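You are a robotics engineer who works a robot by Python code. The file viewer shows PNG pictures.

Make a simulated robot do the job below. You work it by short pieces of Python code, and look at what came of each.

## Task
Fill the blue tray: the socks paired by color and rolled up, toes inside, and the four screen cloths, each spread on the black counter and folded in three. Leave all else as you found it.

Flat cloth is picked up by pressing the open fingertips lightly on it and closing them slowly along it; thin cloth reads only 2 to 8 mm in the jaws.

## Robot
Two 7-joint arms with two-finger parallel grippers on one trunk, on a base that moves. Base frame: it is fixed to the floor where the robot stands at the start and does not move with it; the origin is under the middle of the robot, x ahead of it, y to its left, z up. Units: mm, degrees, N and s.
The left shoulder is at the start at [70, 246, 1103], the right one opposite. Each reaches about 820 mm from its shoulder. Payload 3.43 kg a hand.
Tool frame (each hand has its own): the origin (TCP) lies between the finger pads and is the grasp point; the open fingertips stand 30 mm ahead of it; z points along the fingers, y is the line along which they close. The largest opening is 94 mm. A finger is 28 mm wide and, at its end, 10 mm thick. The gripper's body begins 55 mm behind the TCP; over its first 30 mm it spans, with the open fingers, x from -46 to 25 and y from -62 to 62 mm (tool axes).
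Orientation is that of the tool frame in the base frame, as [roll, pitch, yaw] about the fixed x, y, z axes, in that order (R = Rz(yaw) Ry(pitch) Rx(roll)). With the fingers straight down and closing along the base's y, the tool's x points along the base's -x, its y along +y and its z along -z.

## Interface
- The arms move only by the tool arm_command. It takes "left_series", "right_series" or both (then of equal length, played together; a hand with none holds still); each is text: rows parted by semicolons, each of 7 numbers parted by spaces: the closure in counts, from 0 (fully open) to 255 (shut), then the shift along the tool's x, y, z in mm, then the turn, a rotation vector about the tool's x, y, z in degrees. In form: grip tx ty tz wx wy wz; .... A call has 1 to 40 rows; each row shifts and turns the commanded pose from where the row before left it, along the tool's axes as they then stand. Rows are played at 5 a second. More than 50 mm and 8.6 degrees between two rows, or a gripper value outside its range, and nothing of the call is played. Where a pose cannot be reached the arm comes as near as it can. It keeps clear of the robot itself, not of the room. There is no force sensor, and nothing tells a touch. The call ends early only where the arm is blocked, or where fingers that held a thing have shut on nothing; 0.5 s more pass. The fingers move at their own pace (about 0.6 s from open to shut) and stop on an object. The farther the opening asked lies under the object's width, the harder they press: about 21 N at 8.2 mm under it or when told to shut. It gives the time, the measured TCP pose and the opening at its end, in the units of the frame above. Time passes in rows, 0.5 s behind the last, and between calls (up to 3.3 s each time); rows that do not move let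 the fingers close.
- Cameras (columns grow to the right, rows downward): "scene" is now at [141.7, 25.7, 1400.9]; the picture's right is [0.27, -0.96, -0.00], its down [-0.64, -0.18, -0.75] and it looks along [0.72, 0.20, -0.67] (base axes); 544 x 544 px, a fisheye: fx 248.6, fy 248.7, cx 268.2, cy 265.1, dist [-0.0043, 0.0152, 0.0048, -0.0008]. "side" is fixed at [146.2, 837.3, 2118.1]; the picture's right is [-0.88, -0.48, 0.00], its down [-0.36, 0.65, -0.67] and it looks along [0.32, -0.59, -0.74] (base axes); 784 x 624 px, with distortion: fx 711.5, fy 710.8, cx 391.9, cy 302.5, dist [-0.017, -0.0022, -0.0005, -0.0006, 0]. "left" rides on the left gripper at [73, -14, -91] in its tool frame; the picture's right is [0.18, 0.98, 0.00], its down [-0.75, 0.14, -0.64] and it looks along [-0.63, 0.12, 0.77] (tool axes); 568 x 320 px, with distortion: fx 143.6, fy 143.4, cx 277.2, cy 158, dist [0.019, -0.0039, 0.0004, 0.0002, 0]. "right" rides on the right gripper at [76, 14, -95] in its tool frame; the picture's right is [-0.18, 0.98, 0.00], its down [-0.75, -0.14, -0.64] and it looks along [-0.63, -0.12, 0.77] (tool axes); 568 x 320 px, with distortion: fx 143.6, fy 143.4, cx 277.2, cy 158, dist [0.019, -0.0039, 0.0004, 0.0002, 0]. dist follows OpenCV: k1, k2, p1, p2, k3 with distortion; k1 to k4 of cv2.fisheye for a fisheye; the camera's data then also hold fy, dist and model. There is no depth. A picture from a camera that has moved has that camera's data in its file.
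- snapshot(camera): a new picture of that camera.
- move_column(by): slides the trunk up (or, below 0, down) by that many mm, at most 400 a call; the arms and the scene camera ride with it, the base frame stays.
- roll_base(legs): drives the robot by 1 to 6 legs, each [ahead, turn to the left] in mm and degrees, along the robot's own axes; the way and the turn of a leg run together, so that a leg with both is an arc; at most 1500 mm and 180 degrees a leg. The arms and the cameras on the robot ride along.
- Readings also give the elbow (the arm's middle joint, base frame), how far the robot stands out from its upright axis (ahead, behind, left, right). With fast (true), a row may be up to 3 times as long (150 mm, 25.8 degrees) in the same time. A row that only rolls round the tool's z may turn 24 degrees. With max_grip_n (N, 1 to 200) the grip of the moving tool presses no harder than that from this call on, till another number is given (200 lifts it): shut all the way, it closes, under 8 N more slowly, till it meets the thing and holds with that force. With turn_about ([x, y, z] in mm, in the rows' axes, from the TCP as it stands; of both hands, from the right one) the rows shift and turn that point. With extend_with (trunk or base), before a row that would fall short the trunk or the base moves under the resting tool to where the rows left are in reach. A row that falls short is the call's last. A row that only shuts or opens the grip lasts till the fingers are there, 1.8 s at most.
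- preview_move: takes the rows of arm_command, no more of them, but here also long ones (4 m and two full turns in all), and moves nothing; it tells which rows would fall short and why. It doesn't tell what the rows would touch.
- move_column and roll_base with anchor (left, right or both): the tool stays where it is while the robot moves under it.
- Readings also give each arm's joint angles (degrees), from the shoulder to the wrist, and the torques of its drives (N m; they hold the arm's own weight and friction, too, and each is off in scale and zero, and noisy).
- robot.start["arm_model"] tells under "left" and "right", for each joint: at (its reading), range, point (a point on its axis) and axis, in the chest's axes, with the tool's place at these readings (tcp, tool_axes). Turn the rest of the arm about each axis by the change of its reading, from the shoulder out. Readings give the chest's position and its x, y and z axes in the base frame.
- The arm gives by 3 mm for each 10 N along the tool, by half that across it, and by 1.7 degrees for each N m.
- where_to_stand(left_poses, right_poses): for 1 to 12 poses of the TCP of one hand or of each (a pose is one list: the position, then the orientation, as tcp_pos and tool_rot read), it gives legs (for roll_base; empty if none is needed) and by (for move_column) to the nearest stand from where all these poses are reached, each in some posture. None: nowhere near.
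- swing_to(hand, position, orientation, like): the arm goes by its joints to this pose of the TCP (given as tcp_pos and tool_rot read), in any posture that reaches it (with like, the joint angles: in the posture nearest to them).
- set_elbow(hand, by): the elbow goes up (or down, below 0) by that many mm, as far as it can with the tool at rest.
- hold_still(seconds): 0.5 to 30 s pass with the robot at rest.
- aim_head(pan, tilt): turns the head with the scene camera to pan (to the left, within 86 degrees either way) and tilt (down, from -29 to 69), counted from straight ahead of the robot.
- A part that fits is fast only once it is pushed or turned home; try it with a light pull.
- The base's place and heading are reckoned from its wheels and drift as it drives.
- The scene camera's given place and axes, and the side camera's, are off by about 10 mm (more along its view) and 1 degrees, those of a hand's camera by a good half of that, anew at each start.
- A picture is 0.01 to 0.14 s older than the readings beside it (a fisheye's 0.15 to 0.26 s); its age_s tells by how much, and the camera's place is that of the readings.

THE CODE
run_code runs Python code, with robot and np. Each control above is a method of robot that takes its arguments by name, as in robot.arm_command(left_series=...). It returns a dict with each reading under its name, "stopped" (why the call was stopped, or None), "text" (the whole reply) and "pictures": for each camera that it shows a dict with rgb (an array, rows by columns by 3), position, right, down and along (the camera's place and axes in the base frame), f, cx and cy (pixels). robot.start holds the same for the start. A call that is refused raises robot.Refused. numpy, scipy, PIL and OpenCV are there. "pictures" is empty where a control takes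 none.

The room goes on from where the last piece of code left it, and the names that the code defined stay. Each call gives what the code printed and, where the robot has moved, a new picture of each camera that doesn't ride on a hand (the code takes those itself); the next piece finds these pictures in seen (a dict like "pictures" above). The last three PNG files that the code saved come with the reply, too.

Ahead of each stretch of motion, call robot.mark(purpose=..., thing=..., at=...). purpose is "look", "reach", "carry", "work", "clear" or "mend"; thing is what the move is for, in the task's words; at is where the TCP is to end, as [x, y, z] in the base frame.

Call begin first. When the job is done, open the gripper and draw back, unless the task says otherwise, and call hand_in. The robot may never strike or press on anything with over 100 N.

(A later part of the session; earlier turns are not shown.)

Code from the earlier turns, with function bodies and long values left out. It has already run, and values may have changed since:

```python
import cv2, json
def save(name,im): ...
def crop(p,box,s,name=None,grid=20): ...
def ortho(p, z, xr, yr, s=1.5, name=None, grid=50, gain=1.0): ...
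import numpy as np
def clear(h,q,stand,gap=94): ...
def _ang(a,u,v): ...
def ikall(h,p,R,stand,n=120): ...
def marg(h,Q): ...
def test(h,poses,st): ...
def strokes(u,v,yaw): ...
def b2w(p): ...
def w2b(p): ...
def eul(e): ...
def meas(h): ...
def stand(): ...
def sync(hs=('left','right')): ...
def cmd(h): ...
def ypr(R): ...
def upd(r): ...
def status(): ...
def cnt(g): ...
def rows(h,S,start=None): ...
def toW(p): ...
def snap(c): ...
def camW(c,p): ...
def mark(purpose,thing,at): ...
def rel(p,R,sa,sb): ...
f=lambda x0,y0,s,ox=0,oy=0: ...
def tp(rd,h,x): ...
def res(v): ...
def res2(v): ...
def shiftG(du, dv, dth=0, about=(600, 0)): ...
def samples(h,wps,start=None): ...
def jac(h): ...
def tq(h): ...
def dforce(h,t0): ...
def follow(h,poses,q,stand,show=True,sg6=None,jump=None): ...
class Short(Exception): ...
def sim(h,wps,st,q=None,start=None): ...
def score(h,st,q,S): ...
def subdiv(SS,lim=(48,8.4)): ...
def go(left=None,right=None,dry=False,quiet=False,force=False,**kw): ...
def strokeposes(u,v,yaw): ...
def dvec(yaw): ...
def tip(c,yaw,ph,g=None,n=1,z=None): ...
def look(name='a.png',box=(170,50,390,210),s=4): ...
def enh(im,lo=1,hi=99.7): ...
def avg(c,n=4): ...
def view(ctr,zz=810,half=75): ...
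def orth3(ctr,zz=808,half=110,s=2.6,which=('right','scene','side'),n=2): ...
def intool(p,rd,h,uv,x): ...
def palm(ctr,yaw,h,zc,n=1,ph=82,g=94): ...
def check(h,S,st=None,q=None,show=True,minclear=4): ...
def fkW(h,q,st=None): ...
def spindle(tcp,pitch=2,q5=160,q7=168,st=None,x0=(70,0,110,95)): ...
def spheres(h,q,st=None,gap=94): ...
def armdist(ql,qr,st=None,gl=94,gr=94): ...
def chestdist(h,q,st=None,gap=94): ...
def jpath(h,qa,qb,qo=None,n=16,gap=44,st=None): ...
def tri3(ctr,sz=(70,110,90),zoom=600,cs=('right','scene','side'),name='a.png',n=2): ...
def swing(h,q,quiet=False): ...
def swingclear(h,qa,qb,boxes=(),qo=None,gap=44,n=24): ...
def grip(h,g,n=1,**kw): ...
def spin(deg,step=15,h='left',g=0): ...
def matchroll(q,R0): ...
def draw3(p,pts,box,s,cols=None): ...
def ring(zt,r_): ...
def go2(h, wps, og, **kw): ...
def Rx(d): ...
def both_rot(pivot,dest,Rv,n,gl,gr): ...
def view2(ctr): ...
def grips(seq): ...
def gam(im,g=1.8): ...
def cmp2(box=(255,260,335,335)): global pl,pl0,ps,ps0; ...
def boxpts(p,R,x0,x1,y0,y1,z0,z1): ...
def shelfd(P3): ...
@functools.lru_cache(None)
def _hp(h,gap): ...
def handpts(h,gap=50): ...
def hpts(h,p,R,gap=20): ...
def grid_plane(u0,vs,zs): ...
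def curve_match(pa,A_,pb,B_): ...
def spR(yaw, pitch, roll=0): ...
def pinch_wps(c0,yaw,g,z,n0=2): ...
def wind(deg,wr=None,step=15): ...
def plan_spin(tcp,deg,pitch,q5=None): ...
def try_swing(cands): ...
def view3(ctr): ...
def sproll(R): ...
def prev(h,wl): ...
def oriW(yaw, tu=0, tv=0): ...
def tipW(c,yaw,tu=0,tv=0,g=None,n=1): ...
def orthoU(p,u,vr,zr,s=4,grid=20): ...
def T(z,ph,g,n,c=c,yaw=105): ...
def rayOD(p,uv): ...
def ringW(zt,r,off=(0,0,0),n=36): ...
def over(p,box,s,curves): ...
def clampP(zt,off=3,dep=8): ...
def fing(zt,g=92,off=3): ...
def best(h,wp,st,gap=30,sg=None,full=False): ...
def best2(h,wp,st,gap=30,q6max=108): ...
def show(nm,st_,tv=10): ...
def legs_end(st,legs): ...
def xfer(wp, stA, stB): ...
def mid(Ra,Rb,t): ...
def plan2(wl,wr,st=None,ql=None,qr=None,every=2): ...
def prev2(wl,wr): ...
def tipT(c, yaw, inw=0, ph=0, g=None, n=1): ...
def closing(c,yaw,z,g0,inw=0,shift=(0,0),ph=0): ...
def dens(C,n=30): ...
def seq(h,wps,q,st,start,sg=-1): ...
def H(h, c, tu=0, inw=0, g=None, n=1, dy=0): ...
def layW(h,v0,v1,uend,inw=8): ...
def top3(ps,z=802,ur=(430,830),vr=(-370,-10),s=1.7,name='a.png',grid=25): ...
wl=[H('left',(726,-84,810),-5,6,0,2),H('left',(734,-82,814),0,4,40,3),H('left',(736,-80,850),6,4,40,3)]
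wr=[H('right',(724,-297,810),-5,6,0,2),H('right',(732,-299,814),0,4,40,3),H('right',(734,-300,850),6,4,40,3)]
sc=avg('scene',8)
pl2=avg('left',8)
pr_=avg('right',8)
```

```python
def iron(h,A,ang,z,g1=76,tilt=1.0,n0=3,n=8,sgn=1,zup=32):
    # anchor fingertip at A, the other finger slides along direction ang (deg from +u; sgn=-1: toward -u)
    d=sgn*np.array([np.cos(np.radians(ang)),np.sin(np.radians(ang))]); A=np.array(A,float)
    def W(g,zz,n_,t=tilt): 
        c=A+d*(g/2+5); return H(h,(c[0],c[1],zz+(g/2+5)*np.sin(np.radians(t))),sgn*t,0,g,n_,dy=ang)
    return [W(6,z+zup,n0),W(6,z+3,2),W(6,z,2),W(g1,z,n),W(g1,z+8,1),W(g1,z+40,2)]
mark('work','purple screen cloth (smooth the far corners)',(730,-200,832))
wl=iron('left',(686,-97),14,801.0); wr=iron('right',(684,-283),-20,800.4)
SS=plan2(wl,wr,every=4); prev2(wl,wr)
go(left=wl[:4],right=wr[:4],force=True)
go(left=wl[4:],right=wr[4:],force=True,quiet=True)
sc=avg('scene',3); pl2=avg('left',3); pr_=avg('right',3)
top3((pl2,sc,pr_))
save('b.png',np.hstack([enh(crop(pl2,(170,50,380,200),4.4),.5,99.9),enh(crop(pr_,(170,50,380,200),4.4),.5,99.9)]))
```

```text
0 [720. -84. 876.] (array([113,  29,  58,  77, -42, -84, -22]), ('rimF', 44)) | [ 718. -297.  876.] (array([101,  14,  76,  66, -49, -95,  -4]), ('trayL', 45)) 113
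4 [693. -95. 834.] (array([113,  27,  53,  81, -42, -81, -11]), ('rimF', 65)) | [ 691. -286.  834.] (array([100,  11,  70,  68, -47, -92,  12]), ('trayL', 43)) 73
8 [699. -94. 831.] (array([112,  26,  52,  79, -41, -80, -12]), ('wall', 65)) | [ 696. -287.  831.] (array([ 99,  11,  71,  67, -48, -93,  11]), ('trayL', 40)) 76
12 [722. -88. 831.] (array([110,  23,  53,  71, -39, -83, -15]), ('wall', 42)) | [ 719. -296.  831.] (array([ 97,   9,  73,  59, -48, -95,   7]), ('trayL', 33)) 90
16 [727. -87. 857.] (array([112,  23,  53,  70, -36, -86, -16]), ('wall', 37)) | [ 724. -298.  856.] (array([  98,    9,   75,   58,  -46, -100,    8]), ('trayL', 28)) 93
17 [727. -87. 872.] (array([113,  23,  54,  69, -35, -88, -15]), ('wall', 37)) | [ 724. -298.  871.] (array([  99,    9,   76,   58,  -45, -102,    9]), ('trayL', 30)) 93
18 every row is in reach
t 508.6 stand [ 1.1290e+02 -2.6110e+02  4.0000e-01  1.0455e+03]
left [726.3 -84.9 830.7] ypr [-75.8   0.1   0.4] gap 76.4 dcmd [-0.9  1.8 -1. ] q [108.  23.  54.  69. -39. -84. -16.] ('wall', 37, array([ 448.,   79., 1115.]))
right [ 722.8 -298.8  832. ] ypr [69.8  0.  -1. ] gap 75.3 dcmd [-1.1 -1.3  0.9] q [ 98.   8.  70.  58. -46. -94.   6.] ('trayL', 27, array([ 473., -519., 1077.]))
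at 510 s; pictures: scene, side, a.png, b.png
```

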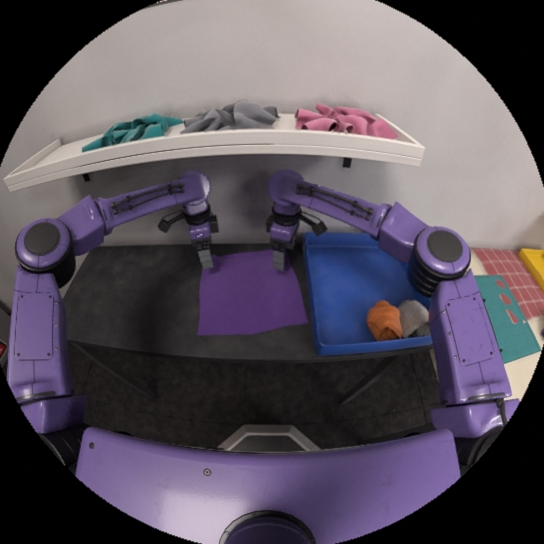

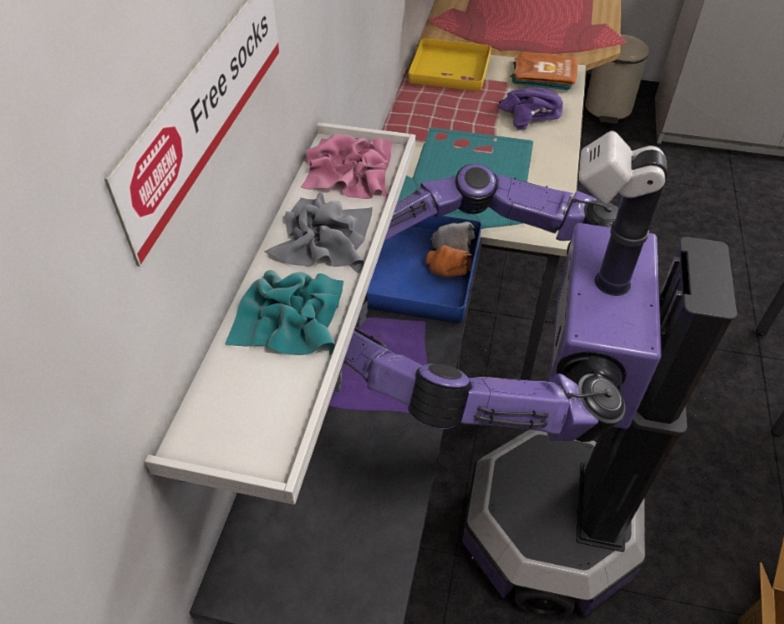

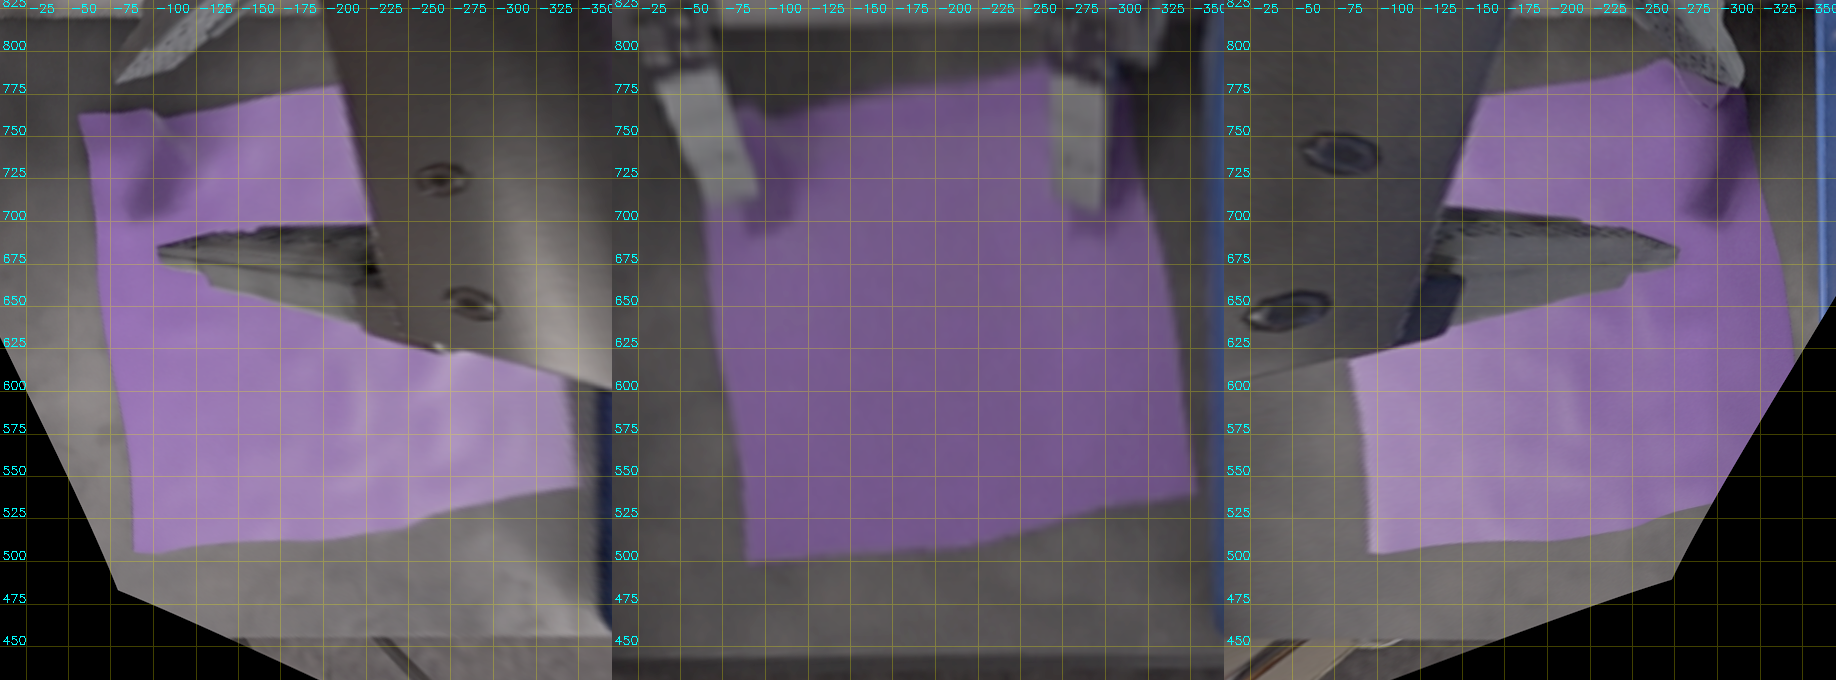

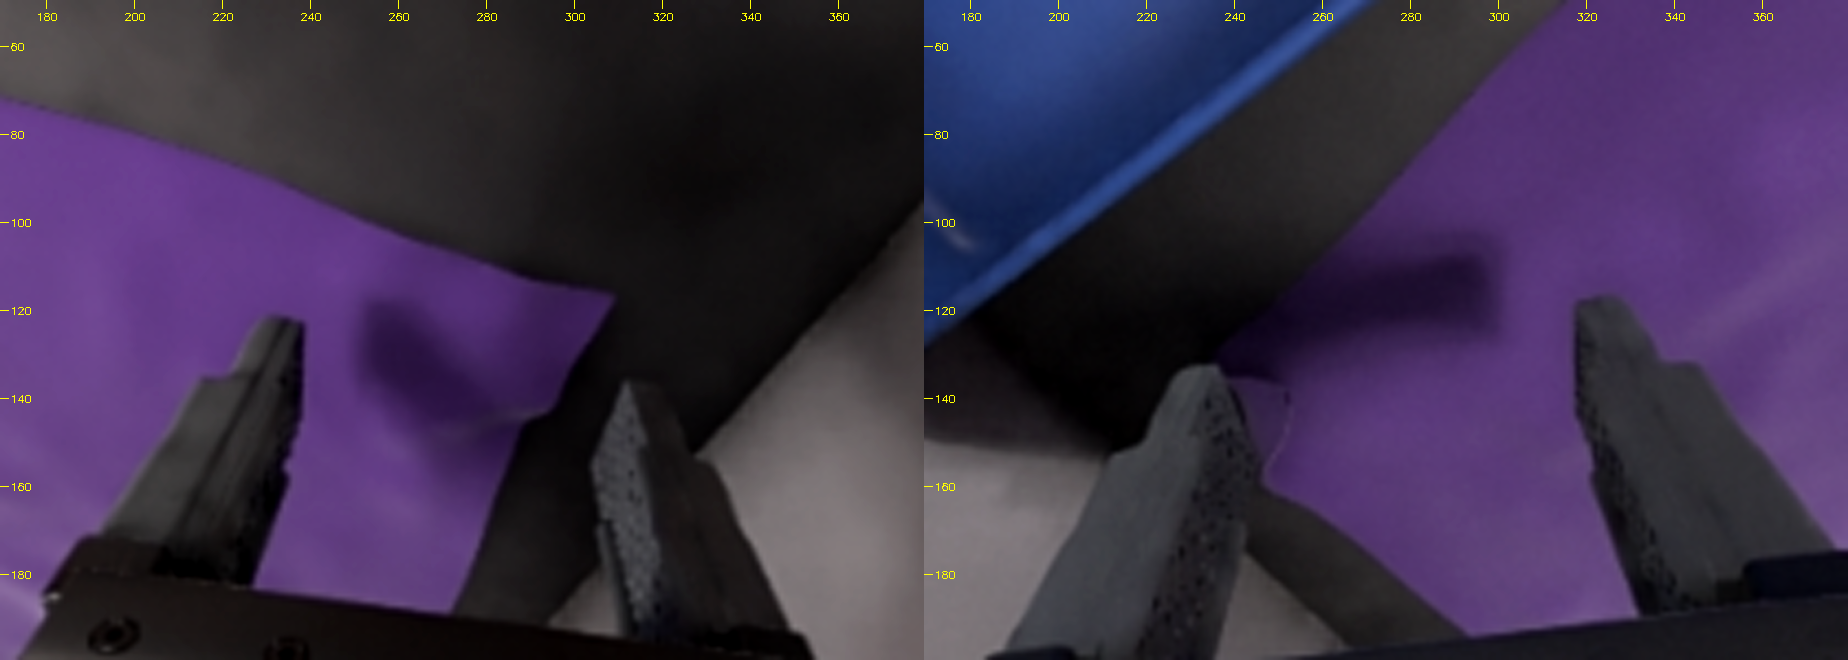

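```python
import inspect
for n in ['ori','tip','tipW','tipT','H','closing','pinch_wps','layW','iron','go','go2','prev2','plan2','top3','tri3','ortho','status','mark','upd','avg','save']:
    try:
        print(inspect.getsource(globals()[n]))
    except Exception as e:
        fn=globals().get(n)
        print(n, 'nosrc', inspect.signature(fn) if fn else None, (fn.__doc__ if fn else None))
status()
```

```text
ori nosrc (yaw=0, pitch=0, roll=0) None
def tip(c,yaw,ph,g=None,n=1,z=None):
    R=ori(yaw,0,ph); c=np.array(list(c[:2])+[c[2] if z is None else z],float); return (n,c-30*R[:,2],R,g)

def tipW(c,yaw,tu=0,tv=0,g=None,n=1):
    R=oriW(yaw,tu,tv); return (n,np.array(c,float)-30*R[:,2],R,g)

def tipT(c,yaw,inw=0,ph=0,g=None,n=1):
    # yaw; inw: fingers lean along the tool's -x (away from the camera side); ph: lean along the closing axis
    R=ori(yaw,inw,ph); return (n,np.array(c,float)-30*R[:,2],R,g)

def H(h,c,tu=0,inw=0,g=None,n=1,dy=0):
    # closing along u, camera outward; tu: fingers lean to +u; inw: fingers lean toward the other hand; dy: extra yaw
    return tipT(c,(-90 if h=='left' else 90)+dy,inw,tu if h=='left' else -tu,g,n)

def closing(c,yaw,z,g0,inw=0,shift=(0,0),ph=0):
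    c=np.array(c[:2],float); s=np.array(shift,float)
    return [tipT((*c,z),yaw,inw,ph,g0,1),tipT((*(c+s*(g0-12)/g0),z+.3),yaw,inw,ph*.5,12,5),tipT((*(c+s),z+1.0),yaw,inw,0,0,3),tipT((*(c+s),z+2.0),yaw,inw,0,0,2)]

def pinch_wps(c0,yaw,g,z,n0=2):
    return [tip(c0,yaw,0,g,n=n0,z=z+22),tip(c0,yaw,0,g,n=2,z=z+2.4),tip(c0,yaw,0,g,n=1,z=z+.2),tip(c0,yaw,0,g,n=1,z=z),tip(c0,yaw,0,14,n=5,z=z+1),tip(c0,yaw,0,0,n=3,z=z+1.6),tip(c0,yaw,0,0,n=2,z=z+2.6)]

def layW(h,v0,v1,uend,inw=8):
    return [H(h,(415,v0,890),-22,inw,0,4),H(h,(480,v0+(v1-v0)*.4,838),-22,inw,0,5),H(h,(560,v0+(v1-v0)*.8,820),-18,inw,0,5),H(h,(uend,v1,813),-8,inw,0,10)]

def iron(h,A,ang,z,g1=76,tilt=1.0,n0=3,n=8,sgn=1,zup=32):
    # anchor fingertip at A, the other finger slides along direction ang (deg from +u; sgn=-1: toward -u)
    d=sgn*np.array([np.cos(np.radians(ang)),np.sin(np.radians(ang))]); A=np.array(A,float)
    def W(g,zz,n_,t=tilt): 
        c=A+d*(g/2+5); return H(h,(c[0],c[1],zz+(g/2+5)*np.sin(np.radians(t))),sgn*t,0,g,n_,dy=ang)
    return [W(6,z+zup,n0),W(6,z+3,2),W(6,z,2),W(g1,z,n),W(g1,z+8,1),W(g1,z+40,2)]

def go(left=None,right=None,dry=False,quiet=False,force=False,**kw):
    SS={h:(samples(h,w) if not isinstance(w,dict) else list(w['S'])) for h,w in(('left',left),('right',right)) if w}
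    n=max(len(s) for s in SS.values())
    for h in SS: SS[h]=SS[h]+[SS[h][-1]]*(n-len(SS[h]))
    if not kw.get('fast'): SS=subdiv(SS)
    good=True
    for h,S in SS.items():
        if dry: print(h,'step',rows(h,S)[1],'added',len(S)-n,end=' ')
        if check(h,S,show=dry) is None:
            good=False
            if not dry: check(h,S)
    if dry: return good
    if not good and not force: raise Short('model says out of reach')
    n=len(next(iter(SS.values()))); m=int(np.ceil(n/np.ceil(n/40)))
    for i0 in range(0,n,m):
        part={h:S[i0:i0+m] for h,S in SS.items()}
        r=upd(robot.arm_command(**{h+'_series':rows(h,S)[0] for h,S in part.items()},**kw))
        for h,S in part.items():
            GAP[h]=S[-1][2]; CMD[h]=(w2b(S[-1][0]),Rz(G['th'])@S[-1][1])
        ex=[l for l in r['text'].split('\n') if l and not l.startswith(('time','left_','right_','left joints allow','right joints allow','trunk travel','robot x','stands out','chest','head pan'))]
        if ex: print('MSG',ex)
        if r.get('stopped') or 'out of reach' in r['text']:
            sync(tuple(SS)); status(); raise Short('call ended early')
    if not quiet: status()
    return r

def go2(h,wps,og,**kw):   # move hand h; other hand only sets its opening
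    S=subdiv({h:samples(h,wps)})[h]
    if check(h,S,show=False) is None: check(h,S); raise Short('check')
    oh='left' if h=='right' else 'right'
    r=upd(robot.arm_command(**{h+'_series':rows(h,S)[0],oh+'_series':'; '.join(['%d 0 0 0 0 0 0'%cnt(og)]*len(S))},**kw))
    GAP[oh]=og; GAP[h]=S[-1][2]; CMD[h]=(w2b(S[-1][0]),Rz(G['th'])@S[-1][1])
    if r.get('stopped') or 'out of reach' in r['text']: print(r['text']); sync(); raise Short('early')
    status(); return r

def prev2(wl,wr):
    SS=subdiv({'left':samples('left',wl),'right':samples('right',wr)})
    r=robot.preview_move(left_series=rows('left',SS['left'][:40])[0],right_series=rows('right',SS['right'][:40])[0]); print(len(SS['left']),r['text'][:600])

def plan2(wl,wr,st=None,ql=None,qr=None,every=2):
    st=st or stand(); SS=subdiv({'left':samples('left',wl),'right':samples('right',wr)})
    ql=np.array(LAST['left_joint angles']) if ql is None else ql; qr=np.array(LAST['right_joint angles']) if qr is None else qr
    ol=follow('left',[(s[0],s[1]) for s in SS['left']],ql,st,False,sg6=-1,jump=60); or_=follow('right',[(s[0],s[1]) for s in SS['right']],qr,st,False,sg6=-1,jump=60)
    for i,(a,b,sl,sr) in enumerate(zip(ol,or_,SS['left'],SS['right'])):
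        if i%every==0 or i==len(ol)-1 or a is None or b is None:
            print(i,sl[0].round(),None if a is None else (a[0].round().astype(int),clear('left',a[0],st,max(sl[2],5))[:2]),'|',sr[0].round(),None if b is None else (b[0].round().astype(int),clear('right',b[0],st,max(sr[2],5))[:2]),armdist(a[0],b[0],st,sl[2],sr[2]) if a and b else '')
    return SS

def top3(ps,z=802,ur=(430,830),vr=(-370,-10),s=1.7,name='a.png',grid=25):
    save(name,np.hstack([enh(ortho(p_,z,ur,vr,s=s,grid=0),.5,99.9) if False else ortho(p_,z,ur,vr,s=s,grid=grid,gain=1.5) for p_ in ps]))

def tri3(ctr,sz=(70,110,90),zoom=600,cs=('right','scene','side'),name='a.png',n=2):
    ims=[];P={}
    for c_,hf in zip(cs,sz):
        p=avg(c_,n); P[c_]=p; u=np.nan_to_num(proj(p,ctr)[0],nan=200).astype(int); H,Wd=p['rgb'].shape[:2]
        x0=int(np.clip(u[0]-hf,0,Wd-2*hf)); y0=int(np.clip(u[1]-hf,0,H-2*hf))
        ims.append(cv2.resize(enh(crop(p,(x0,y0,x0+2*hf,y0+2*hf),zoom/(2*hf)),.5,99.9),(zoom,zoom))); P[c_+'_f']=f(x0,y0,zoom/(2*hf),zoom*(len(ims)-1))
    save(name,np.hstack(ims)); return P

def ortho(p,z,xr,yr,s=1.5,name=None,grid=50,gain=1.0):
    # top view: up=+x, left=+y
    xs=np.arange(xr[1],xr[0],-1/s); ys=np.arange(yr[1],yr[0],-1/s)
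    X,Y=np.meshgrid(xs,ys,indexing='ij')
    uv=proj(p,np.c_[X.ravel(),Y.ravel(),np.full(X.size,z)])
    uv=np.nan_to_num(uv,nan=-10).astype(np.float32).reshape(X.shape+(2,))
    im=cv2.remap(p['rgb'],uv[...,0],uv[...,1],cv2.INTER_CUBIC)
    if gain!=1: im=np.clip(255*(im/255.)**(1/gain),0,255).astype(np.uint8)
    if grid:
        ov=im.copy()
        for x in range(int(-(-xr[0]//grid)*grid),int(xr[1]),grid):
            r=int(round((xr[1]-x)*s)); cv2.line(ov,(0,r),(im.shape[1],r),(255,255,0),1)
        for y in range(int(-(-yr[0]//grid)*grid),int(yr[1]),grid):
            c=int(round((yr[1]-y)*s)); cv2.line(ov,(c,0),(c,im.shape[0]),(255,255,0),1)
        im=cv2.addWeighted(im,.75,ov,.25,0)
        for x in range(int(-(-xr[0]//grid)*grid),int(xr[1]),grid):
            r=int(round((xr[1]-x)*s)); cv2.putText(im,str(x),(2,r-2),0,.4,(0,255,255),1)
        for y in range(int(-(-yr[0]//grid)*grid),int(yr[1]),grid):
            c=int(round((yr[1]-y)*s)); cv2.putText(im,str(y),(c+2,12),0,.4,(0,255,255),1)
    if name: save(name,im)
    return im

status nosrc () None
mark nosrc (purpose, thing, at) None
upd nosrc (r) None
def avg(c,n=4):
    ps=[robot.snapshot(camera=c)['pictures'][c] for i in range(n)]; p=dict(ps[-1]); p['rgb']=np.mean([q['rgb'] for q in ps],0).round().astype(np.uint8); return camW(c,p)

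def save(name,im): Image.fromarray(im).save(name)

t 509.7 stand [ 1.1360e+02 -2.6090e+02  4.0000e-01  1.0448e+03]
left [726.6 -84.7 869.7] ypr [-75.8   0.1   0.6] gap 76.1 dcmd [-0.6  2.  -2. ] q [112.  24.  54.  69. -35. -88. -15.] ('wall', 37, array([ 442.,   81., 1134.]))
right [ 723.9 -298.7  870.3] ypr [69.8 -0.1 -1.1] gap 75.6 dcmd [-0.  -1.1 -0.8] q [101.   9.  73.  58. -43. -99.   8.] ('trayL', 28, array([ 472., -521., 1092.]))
at 510 s; pictures: none, as the robot has not moved
```

```python
pl=avg('left',3); pr=avg('right',3); sc=avg('scene',3); sd=avg('side',3)
top3((pl,sc,pr),802,(430,830),(-400,10),s=1.5,name='a.png')
save('b.png',np.hstack([cv2.resize(sc['rgb'],(900,900)),cv2.resize(crop(sd,(250,150,650,550),1),(900,900))]))
save('c.png',np.vstack([cv2.resize(pl['rgb'],None,fx=2,fy=2),cv2.resize(pr['rgb'],None,fx=2,fy=2)]))
```

```text
at 510 s; pictures: a.png, b.png, c.png
```

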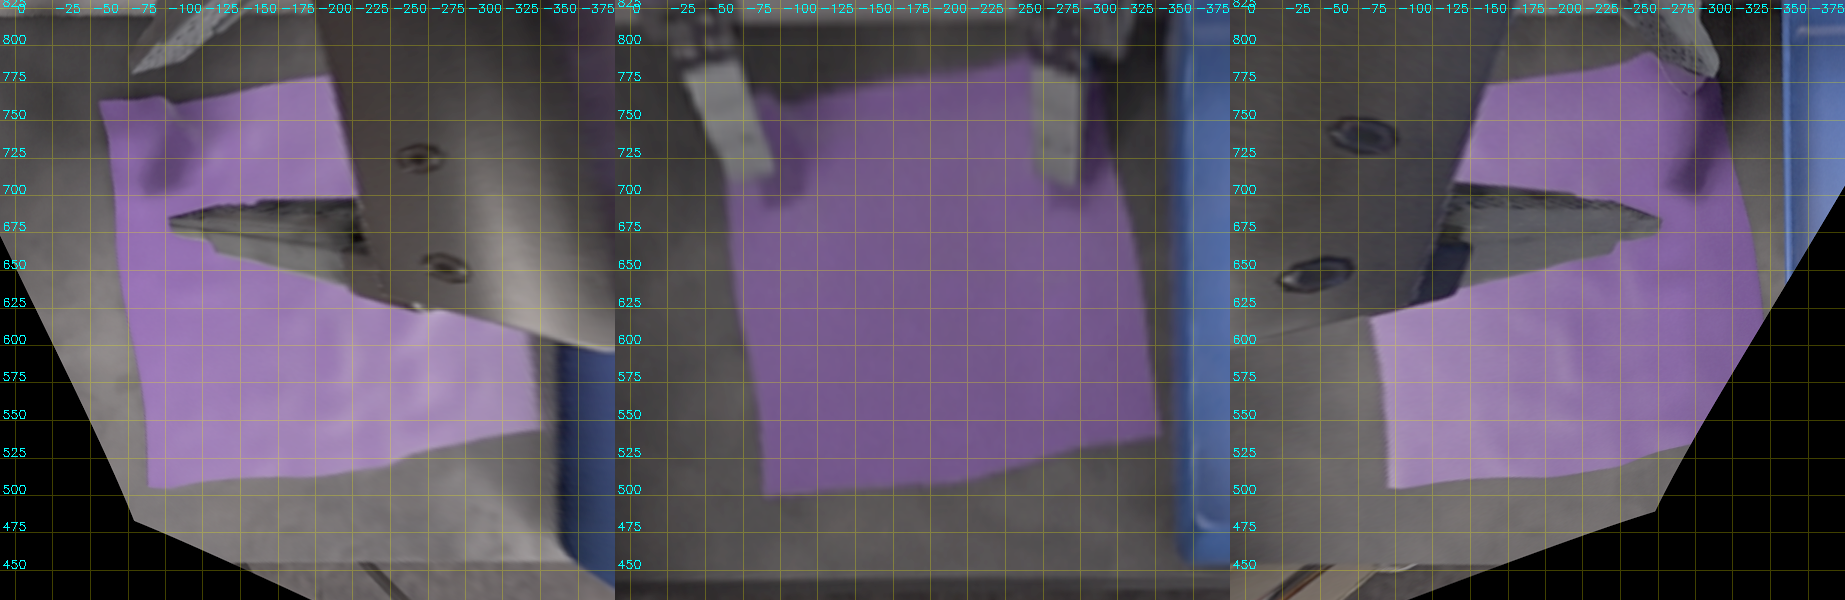

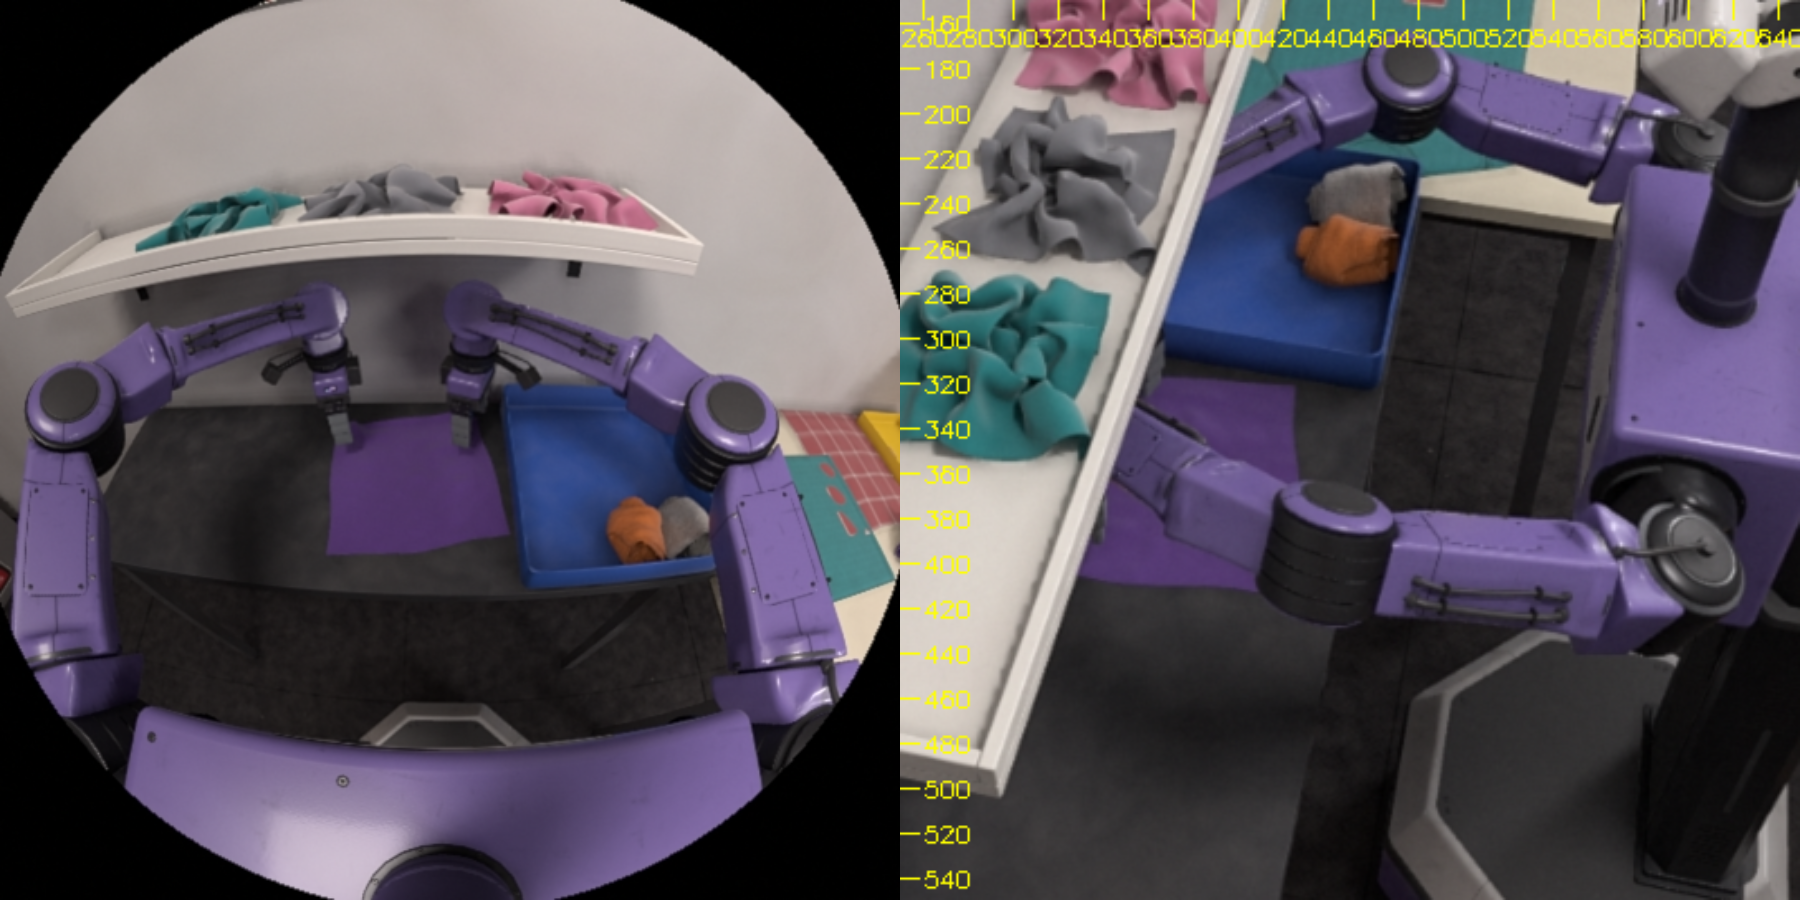

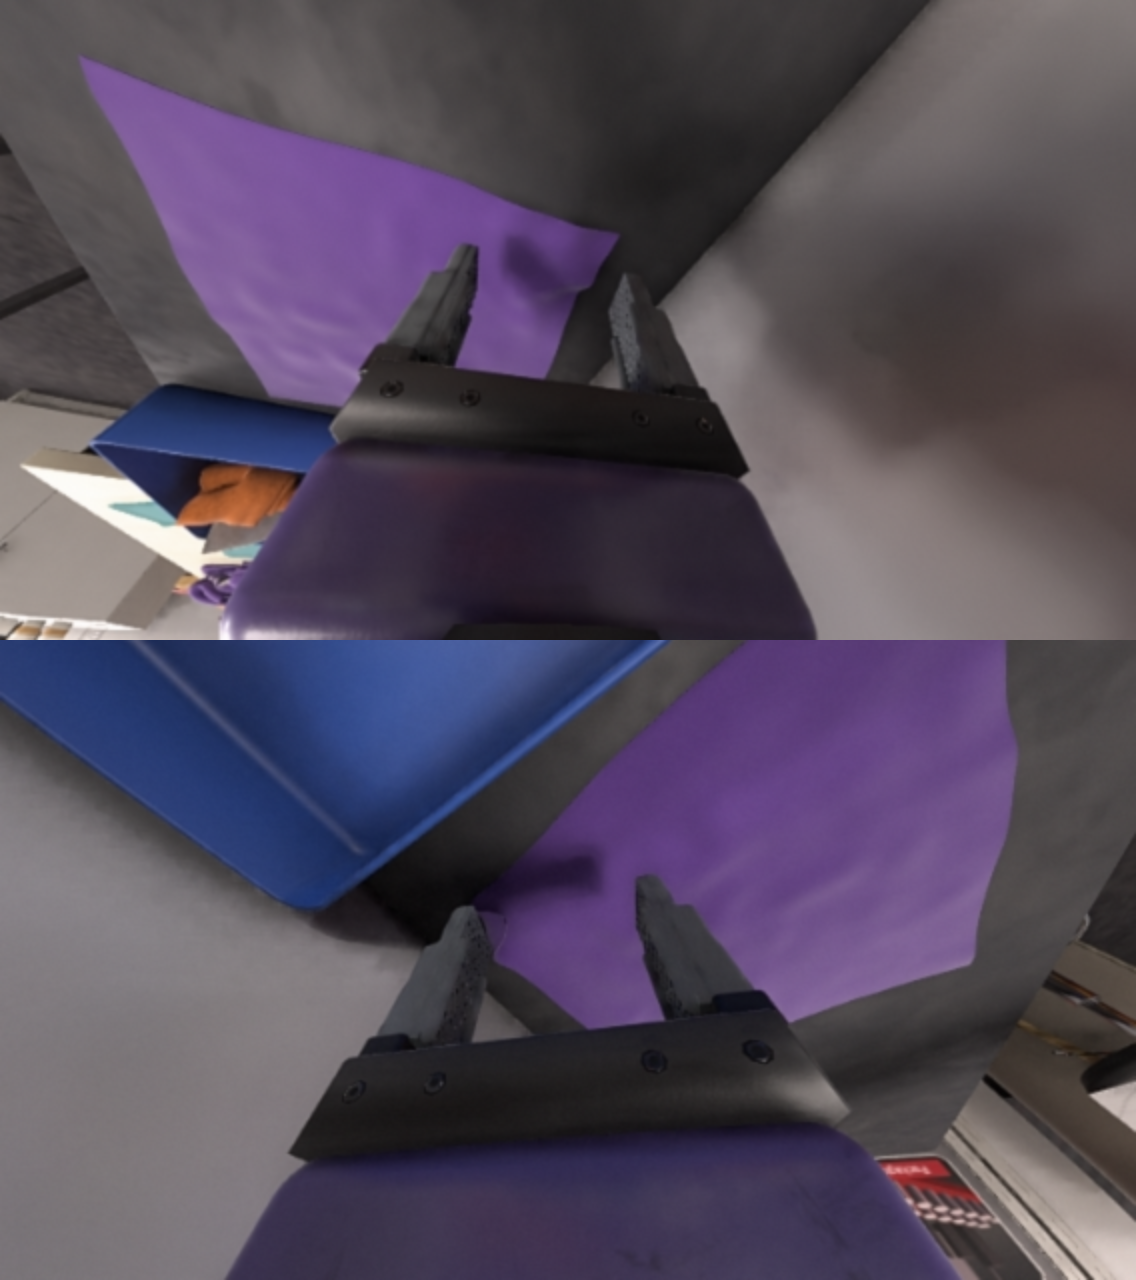

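```python
pr=avg('right',8)
a=enh(crop(pr,(205,105,295,195),9),.5,99.9)
b=ortho(pr,802,(700,830),(-360,-230),s=6,grid=10,gain=1.8)
print(a.shape,b.shape)
save('a.png',np.hstack([a[:780,:780],b[:780]]))
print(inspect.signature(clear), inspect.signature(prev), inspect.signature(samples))
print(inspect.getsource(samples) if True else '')
```

```text
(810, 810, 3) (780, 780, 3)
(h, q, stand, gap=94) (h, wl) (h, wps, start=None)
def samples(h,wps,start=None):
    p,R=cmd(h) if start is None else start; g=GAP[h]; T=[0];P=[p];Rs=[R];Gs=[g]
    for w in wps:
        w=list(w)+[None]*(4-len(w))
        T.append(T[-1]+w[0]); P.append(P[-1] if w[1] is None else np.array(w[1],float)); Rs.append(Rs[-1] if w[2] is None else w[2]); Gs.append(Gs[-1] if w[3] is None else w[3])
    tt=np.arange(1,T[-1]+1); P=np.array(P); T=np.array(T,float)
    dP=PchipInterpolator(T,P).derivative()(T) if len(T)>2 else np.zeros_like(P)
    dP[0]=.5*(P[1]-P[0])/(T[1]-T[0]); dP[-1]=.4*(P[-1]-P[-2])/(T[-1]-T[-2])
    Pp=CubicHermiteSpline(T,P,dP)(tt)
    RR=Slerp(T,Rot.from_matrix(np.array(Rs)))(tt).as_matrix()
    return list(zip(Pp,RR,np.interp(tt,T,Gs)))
at 510 s; pictures: a.png
```

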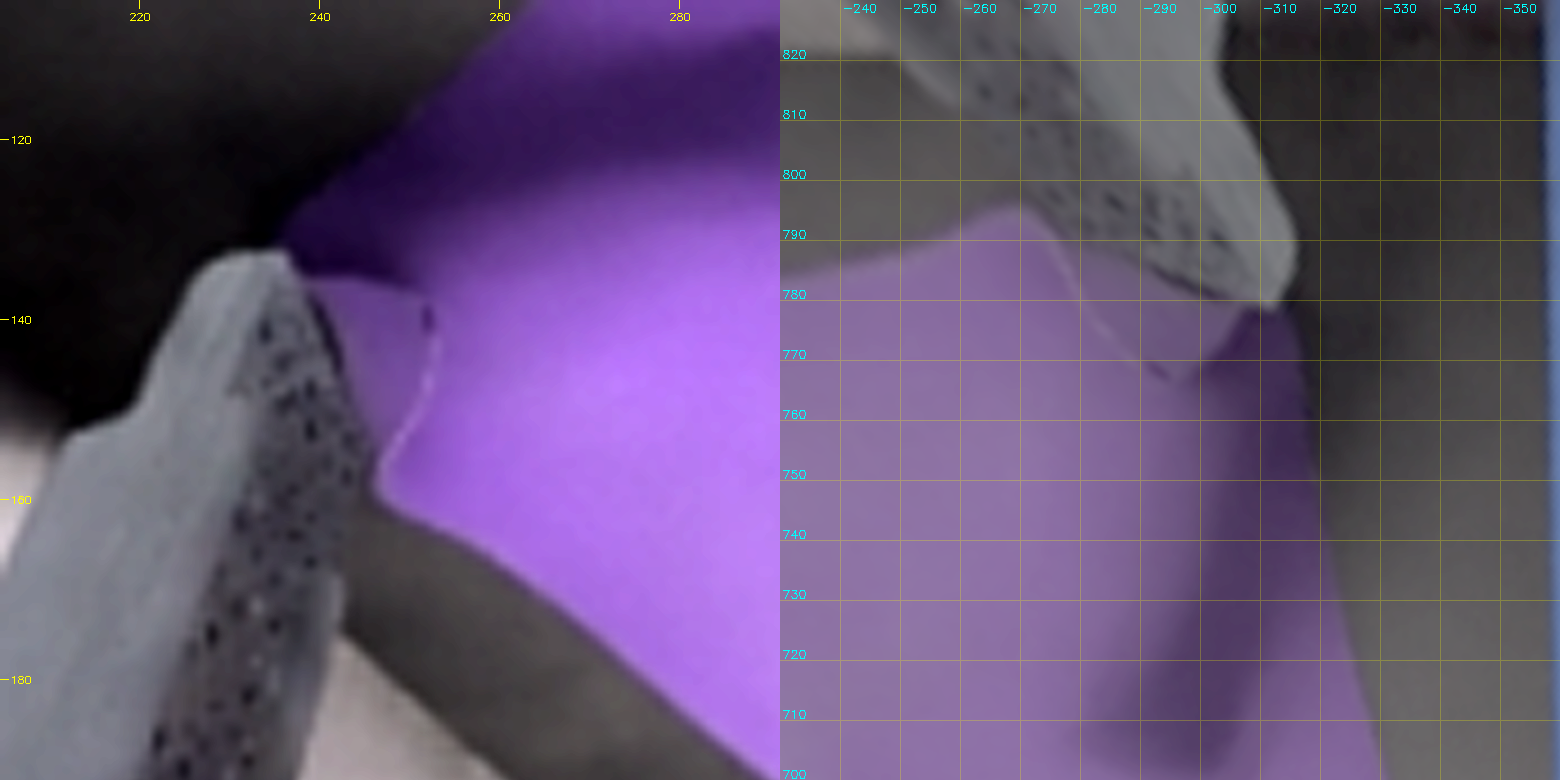

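```python
def foldW(h,u0,u1,v,z0=806,z1=809,hh=48,n=12,tu0=0,tu1=0,inw=0,v1=None,dy=0):
    # arc of the fingertips from u0 to u1
    W=[]; v1=v if v1 is None else v1
    for t in (1/6,2/6,.5,4/6,5/6,1):
        a=np.pi*t; x=.5*(1-np.cos(a))*.6+.4*t
        W.append(H(h,(u0+(u1-u0)*x,v+(v1-v)*x,z0+(z1-z0)*t+hh*np.sin(a)),tu0+(tu1-tu0)*t,inw,0,n//6,dy))
    return W
cL=(529,-113); cR=(560,-323)
wl=[H('left',(620,-98,850),0,0,50,4,dy=9),H('left',(*cL,826),0,0,30,5,dy=4)]
wr=[H('right',(630,-310,850),0,0,50,4,dy=-5),H('right',(*cR,826),0,0,30,5,dy=10)]
wl2=[H('left',(*cL,800),0,0,30,3,dy=4),H('left',(510,-88,806),0,0,0,5)]+foldW('left',510,612,-88)
wr2=[H('right',(*cR,800),0,0,30,3,dy=10),H('right',(510,-303,806),0,0,0,5)]+foldW('right',510,612,-303)
_=plan2(wl+wl2,wr+wr2); prev2(wl+wl2,wr+wr2)
```

```text
0 [707. -89. 874.] (array([115,  26,  54,  76, -36, -87, -13]), ('rimF', 39)) | [ 706. -300.  873.] (array([103,  12,  72,  65, -43, -98,   7]), ('trayL', 31)) 94
2 [647. -95. 879.] (array([122,  33,  53,  94, -39, -84,  -8]), ('rimF', 45)) | [ 652. -307.  879.] (array([106,  20,  73,  83, -45, -97,   8]), ('trayL', 31)) 96
4 [ 597. -101.  879.] (array([126,  37,  51, 106, -42, -82,  -4]), ('rimF', 55)) | [ 611. -313.  879.] (array([108,  25,  73,  94, -46, -96,   7]), ('trayL', 29)) 96
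6 [ 551. -109.  869.] (array([127,  40,  52, 116, -46, -81,   2]), ('rimF', 77)) | [ 576. -320.  869.] (array([108,  29,  72, 104, -48, -93,   5]), ('trayL', 21)) 96
8 [ 529. -113.  856.] (array([126,  42,  53, 121, -50, -80,   3]), ('rimF', 99)) | [ 560. -323.  856.] (array([107,  31,  72, 108, -51, -92,   1]), ('trayL', 15)) 96
10 [ 529. -113.  835.] (array([122,  42,  53, 121, -54, -79,   4]), ('top', 87)) | [ 560. -323.  835.] (array([106,  30,  70, 108, -54, -89,   0]), ('trayL', 15)) 96
12 [ 527. -110.  830.] (array([122,  42,  53, 121, -55, -78,   3]), ('top', 82)) | [ 555. -321.  830.] (array([104,  30,  71, 108, -55, -90,   4]), ('trayL', 19)) 96
14 [517. -97. 832.] (array([122,  47,  53, 124, -56, -80,   2]), ('top', 84)) | [ 528. -310.  832.] (array([107,  29,  69, 113, -55, -87,  11]), ('trayL', 32)) 98
16 [510. -88. 836.] (array([123,  49,  53, 126, -56, -82,   1]), ('top', 88)) | [ 510. -303.  836.] (array([109,  28,  69, 116, -54, -86,  18]), ('trayL', 40)) 99
18 [521. -88. 860.] (array([124,  49,  55, 124, -51, -85,   0]), ('rimF', 100)) | [ 521. -303.  860.] (array([112,  28,  69, 114, -50, -87,  16]), ('trayL', 40)) 99
20 [539. -88. 879.] (array([125,  48,  56, 120, -47, -88,  -2]), ('rimF', 75)) | [ 539. -303.  879.] (array([114,  27,  70, 110, -46, -89,  13]), ('trayL', 40)) 99
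22 [561. -88. 886.] (array([124,  46,  57, 115, -45, -89,  -4]), ('rimF', 58)) | [ 561. -303.  886.] (array([114,  26,  70, 105, -44, -91,  10]), ('trayL', 40)) 99
24 [583. -88. 880.] (array([123,  43,  57, 110, -45, -88,  -8]), ('rimF', 56)) | [ 583. -303.  880.] (array([110,  25,  71, 100, -45, -93,   8]), ('trayL', 40)) 99
26 [601. -88. 862.] (array([118,  41,  58, 106, -47, -87, -10]), ('rimF', 71)) | [ 601. -303.  862.] (array([108,  24,  71,  96, -47, -92,   5]), ('trayL', 40)) 99
28 [612. -88. 839.] (array([116,  40,  56, 103, -50, -83, -12]), ('rimF', 89)) | [ 612. -303.  839.] (array([105,  22,  69,  93, -50, -89,   3]), ('trayL', 40)) 99
29 every row is in reach
at 510 s; pictures: scene, side
```

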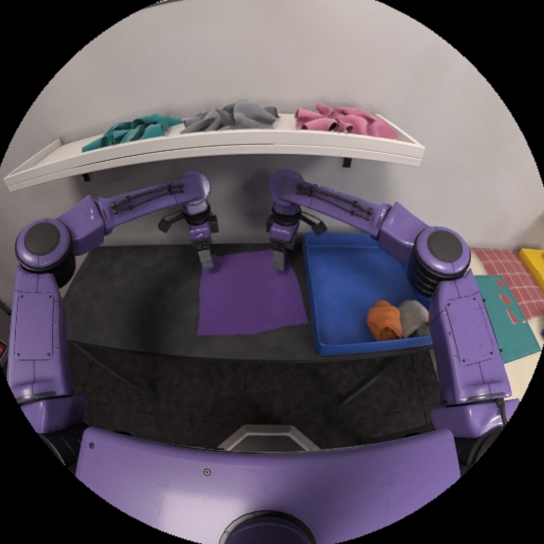

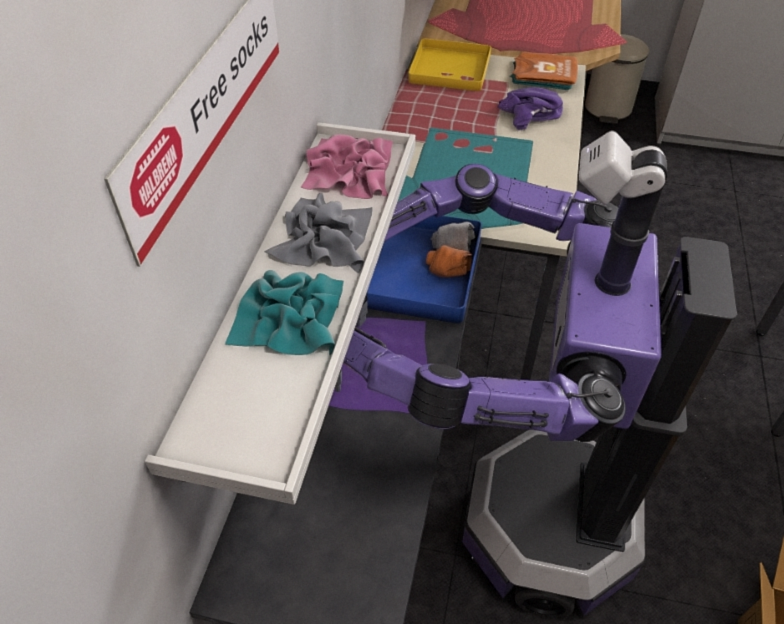

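```python
mark('reach','purple screen cloth, near edge',(545,-218,830))
go(left=wl,right=wr)
pl=avg('left',3); pr=avg('right',3); sc=avg('scene',2)
def feet(h,c,g,dy=0,z=802):
    # outlines of both fingertips on the plane
    a=np.radians(dy); e=np.array([np.cos(a),np.sin(a)]); n=np.array([-e[1],e[0]]); out=[]
    for s in(-1,1):
        out.append(np.array([np.array(c[:2])+s*e*d+n*w for d,w in((g/2,-14),(g/2+10,-14),(g/2+10,14),(g/2,14))]))
    return out
def topF(p,z,ur,vr,s,polys=(),grid=10,gain=1.5):
    im=ortho(p,z,ur,vr,s=s,grid=grid,gain=gain).copy()
    for P in polys:
        cv2.polylines(im,[np.c_[(vr[1]-P[:,1])*s,(ur[1]-P[:,0])*s].round().astype(np.int32)],True,(255,0,0),1)
    return im
save('a.png',np.hstack([topF(pl,802,(470,620),(-190,-50),5,feet('left',cL,30,4)),topF(pr,802,(470,620),(-380,-240),5,feet('right',cR,30,10))]))
```

```text
t 511.9 stand [ 1.1340e+02 -2.6090e+02  4.0000e-01  1.0443e+03]
left [ 528.8 -112.5  855.5] ypr [-85.6  -0.   -0.3] gap 30.2 dcmd [-0.2  0.5 -0.5] q [127.  41.  51. 121. -49. -78.   3.] ('rimF', 99, array([ 378.,  159., 1172.]))
right [ 560.1 -323.8  855.5] ypr [99.6  0.1 -0.1] gap 29.7 dcmd [ 0.1 -0.8 -0.5] q [105.  32.  74. 108. -52. -94.   2.] ('trayL', 14, array([ 440., -632., 1106.]))
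at 512 s; pictures: scene, side, a.png
```

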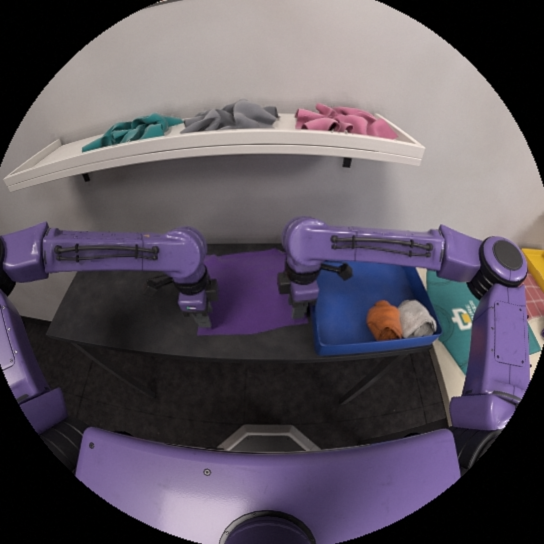

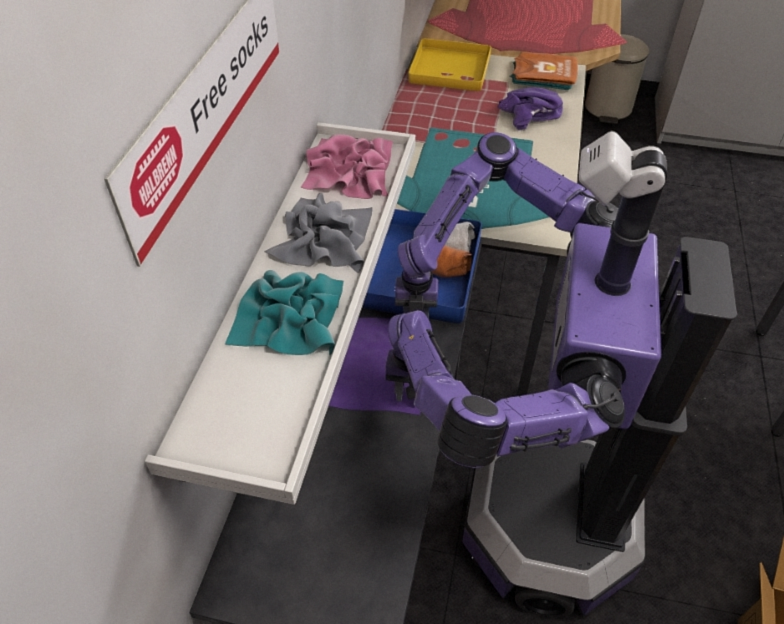

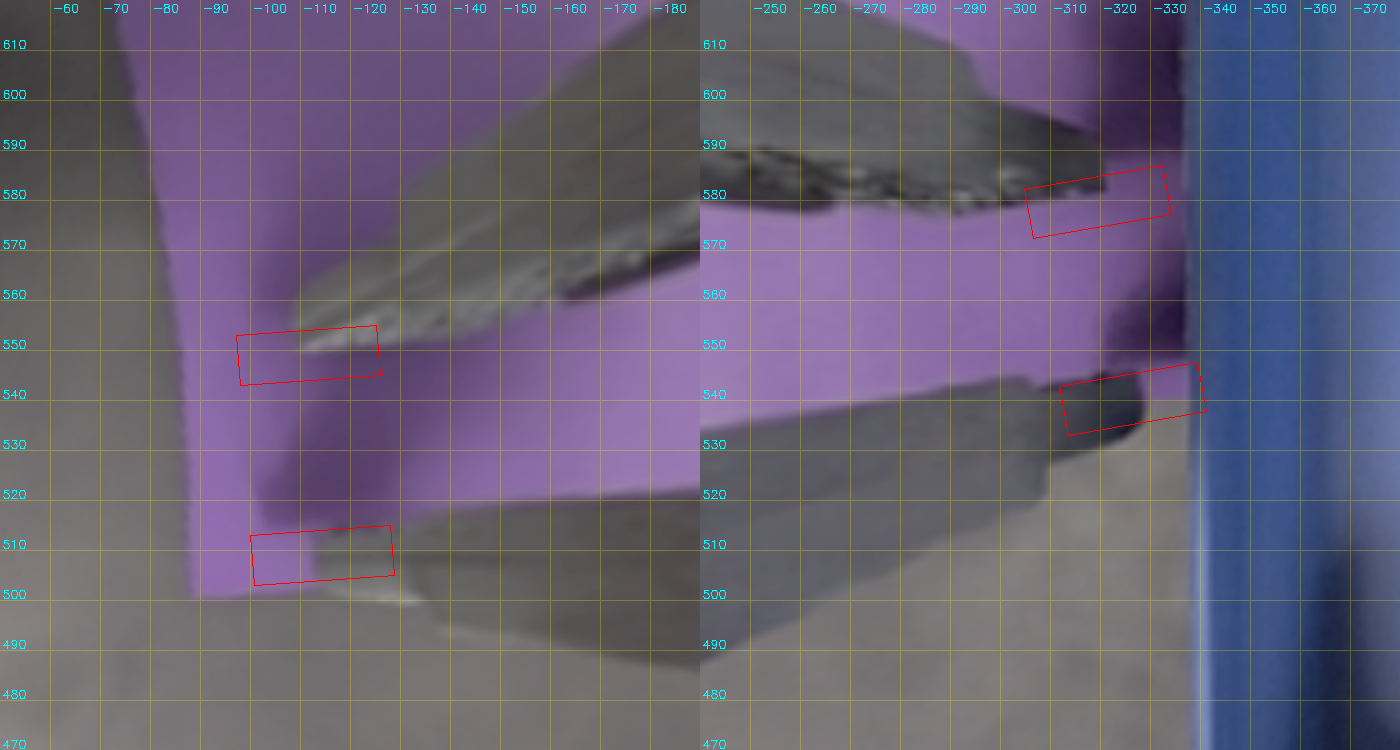

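```python
cL=(523,-113); cR=(559,-323)
def pinchH(h,c,z,g=30,dy=0,shift=(0,0),tu=0,n0=3):
    yaw=(-90 if h=='left' else 90)+dy; ph=tu if h=='left' else -tu
    return [H(h,(*c,z+3),tu,0,g,n0,dy)]+closing(c,yaw,z,g,0,shift,ph)
mark('reach','purple screen cloth, near edge',(541,-218,830))
go(left=pinchH('left',cL,800.3,30,4),right=pinchH('right',cR,800.3,30,10))
pl=avg('left',3); pr=avg('right',3)
save('a.png',np.hstack([enh(crop(pl,(190,60,370,200),5),.5,99.9),enh(crop(pr,(190,60,370,200),5),.5,99.9)]))
```

```text
t 520.3 stand [ 1.1330e+02 -2.6100e+02  4.0000e-01  1.0443e+03]
left [ 522.1 -112.8  831.1] ypr [-85.8  -0.    0. ] gap 0.3 dcmd [-0.9  0.2 -1.2] q [126.  40.  49. 122. -54. -74.   3.] ('top', 83, array([ 383.,  157., 1165.]))
right [ 558.8 -323.2  831.7] ypr [99.5  0.1 -0.1] gap 0.0 dcmd [-0.2 -0.2 -0.6] q [104.  31.  72. 108. -55. -91.   2.] ('trayL', 18, array([ 443., -630., 1097.]))
at 520 s; pictures: scene, side, a.png
```

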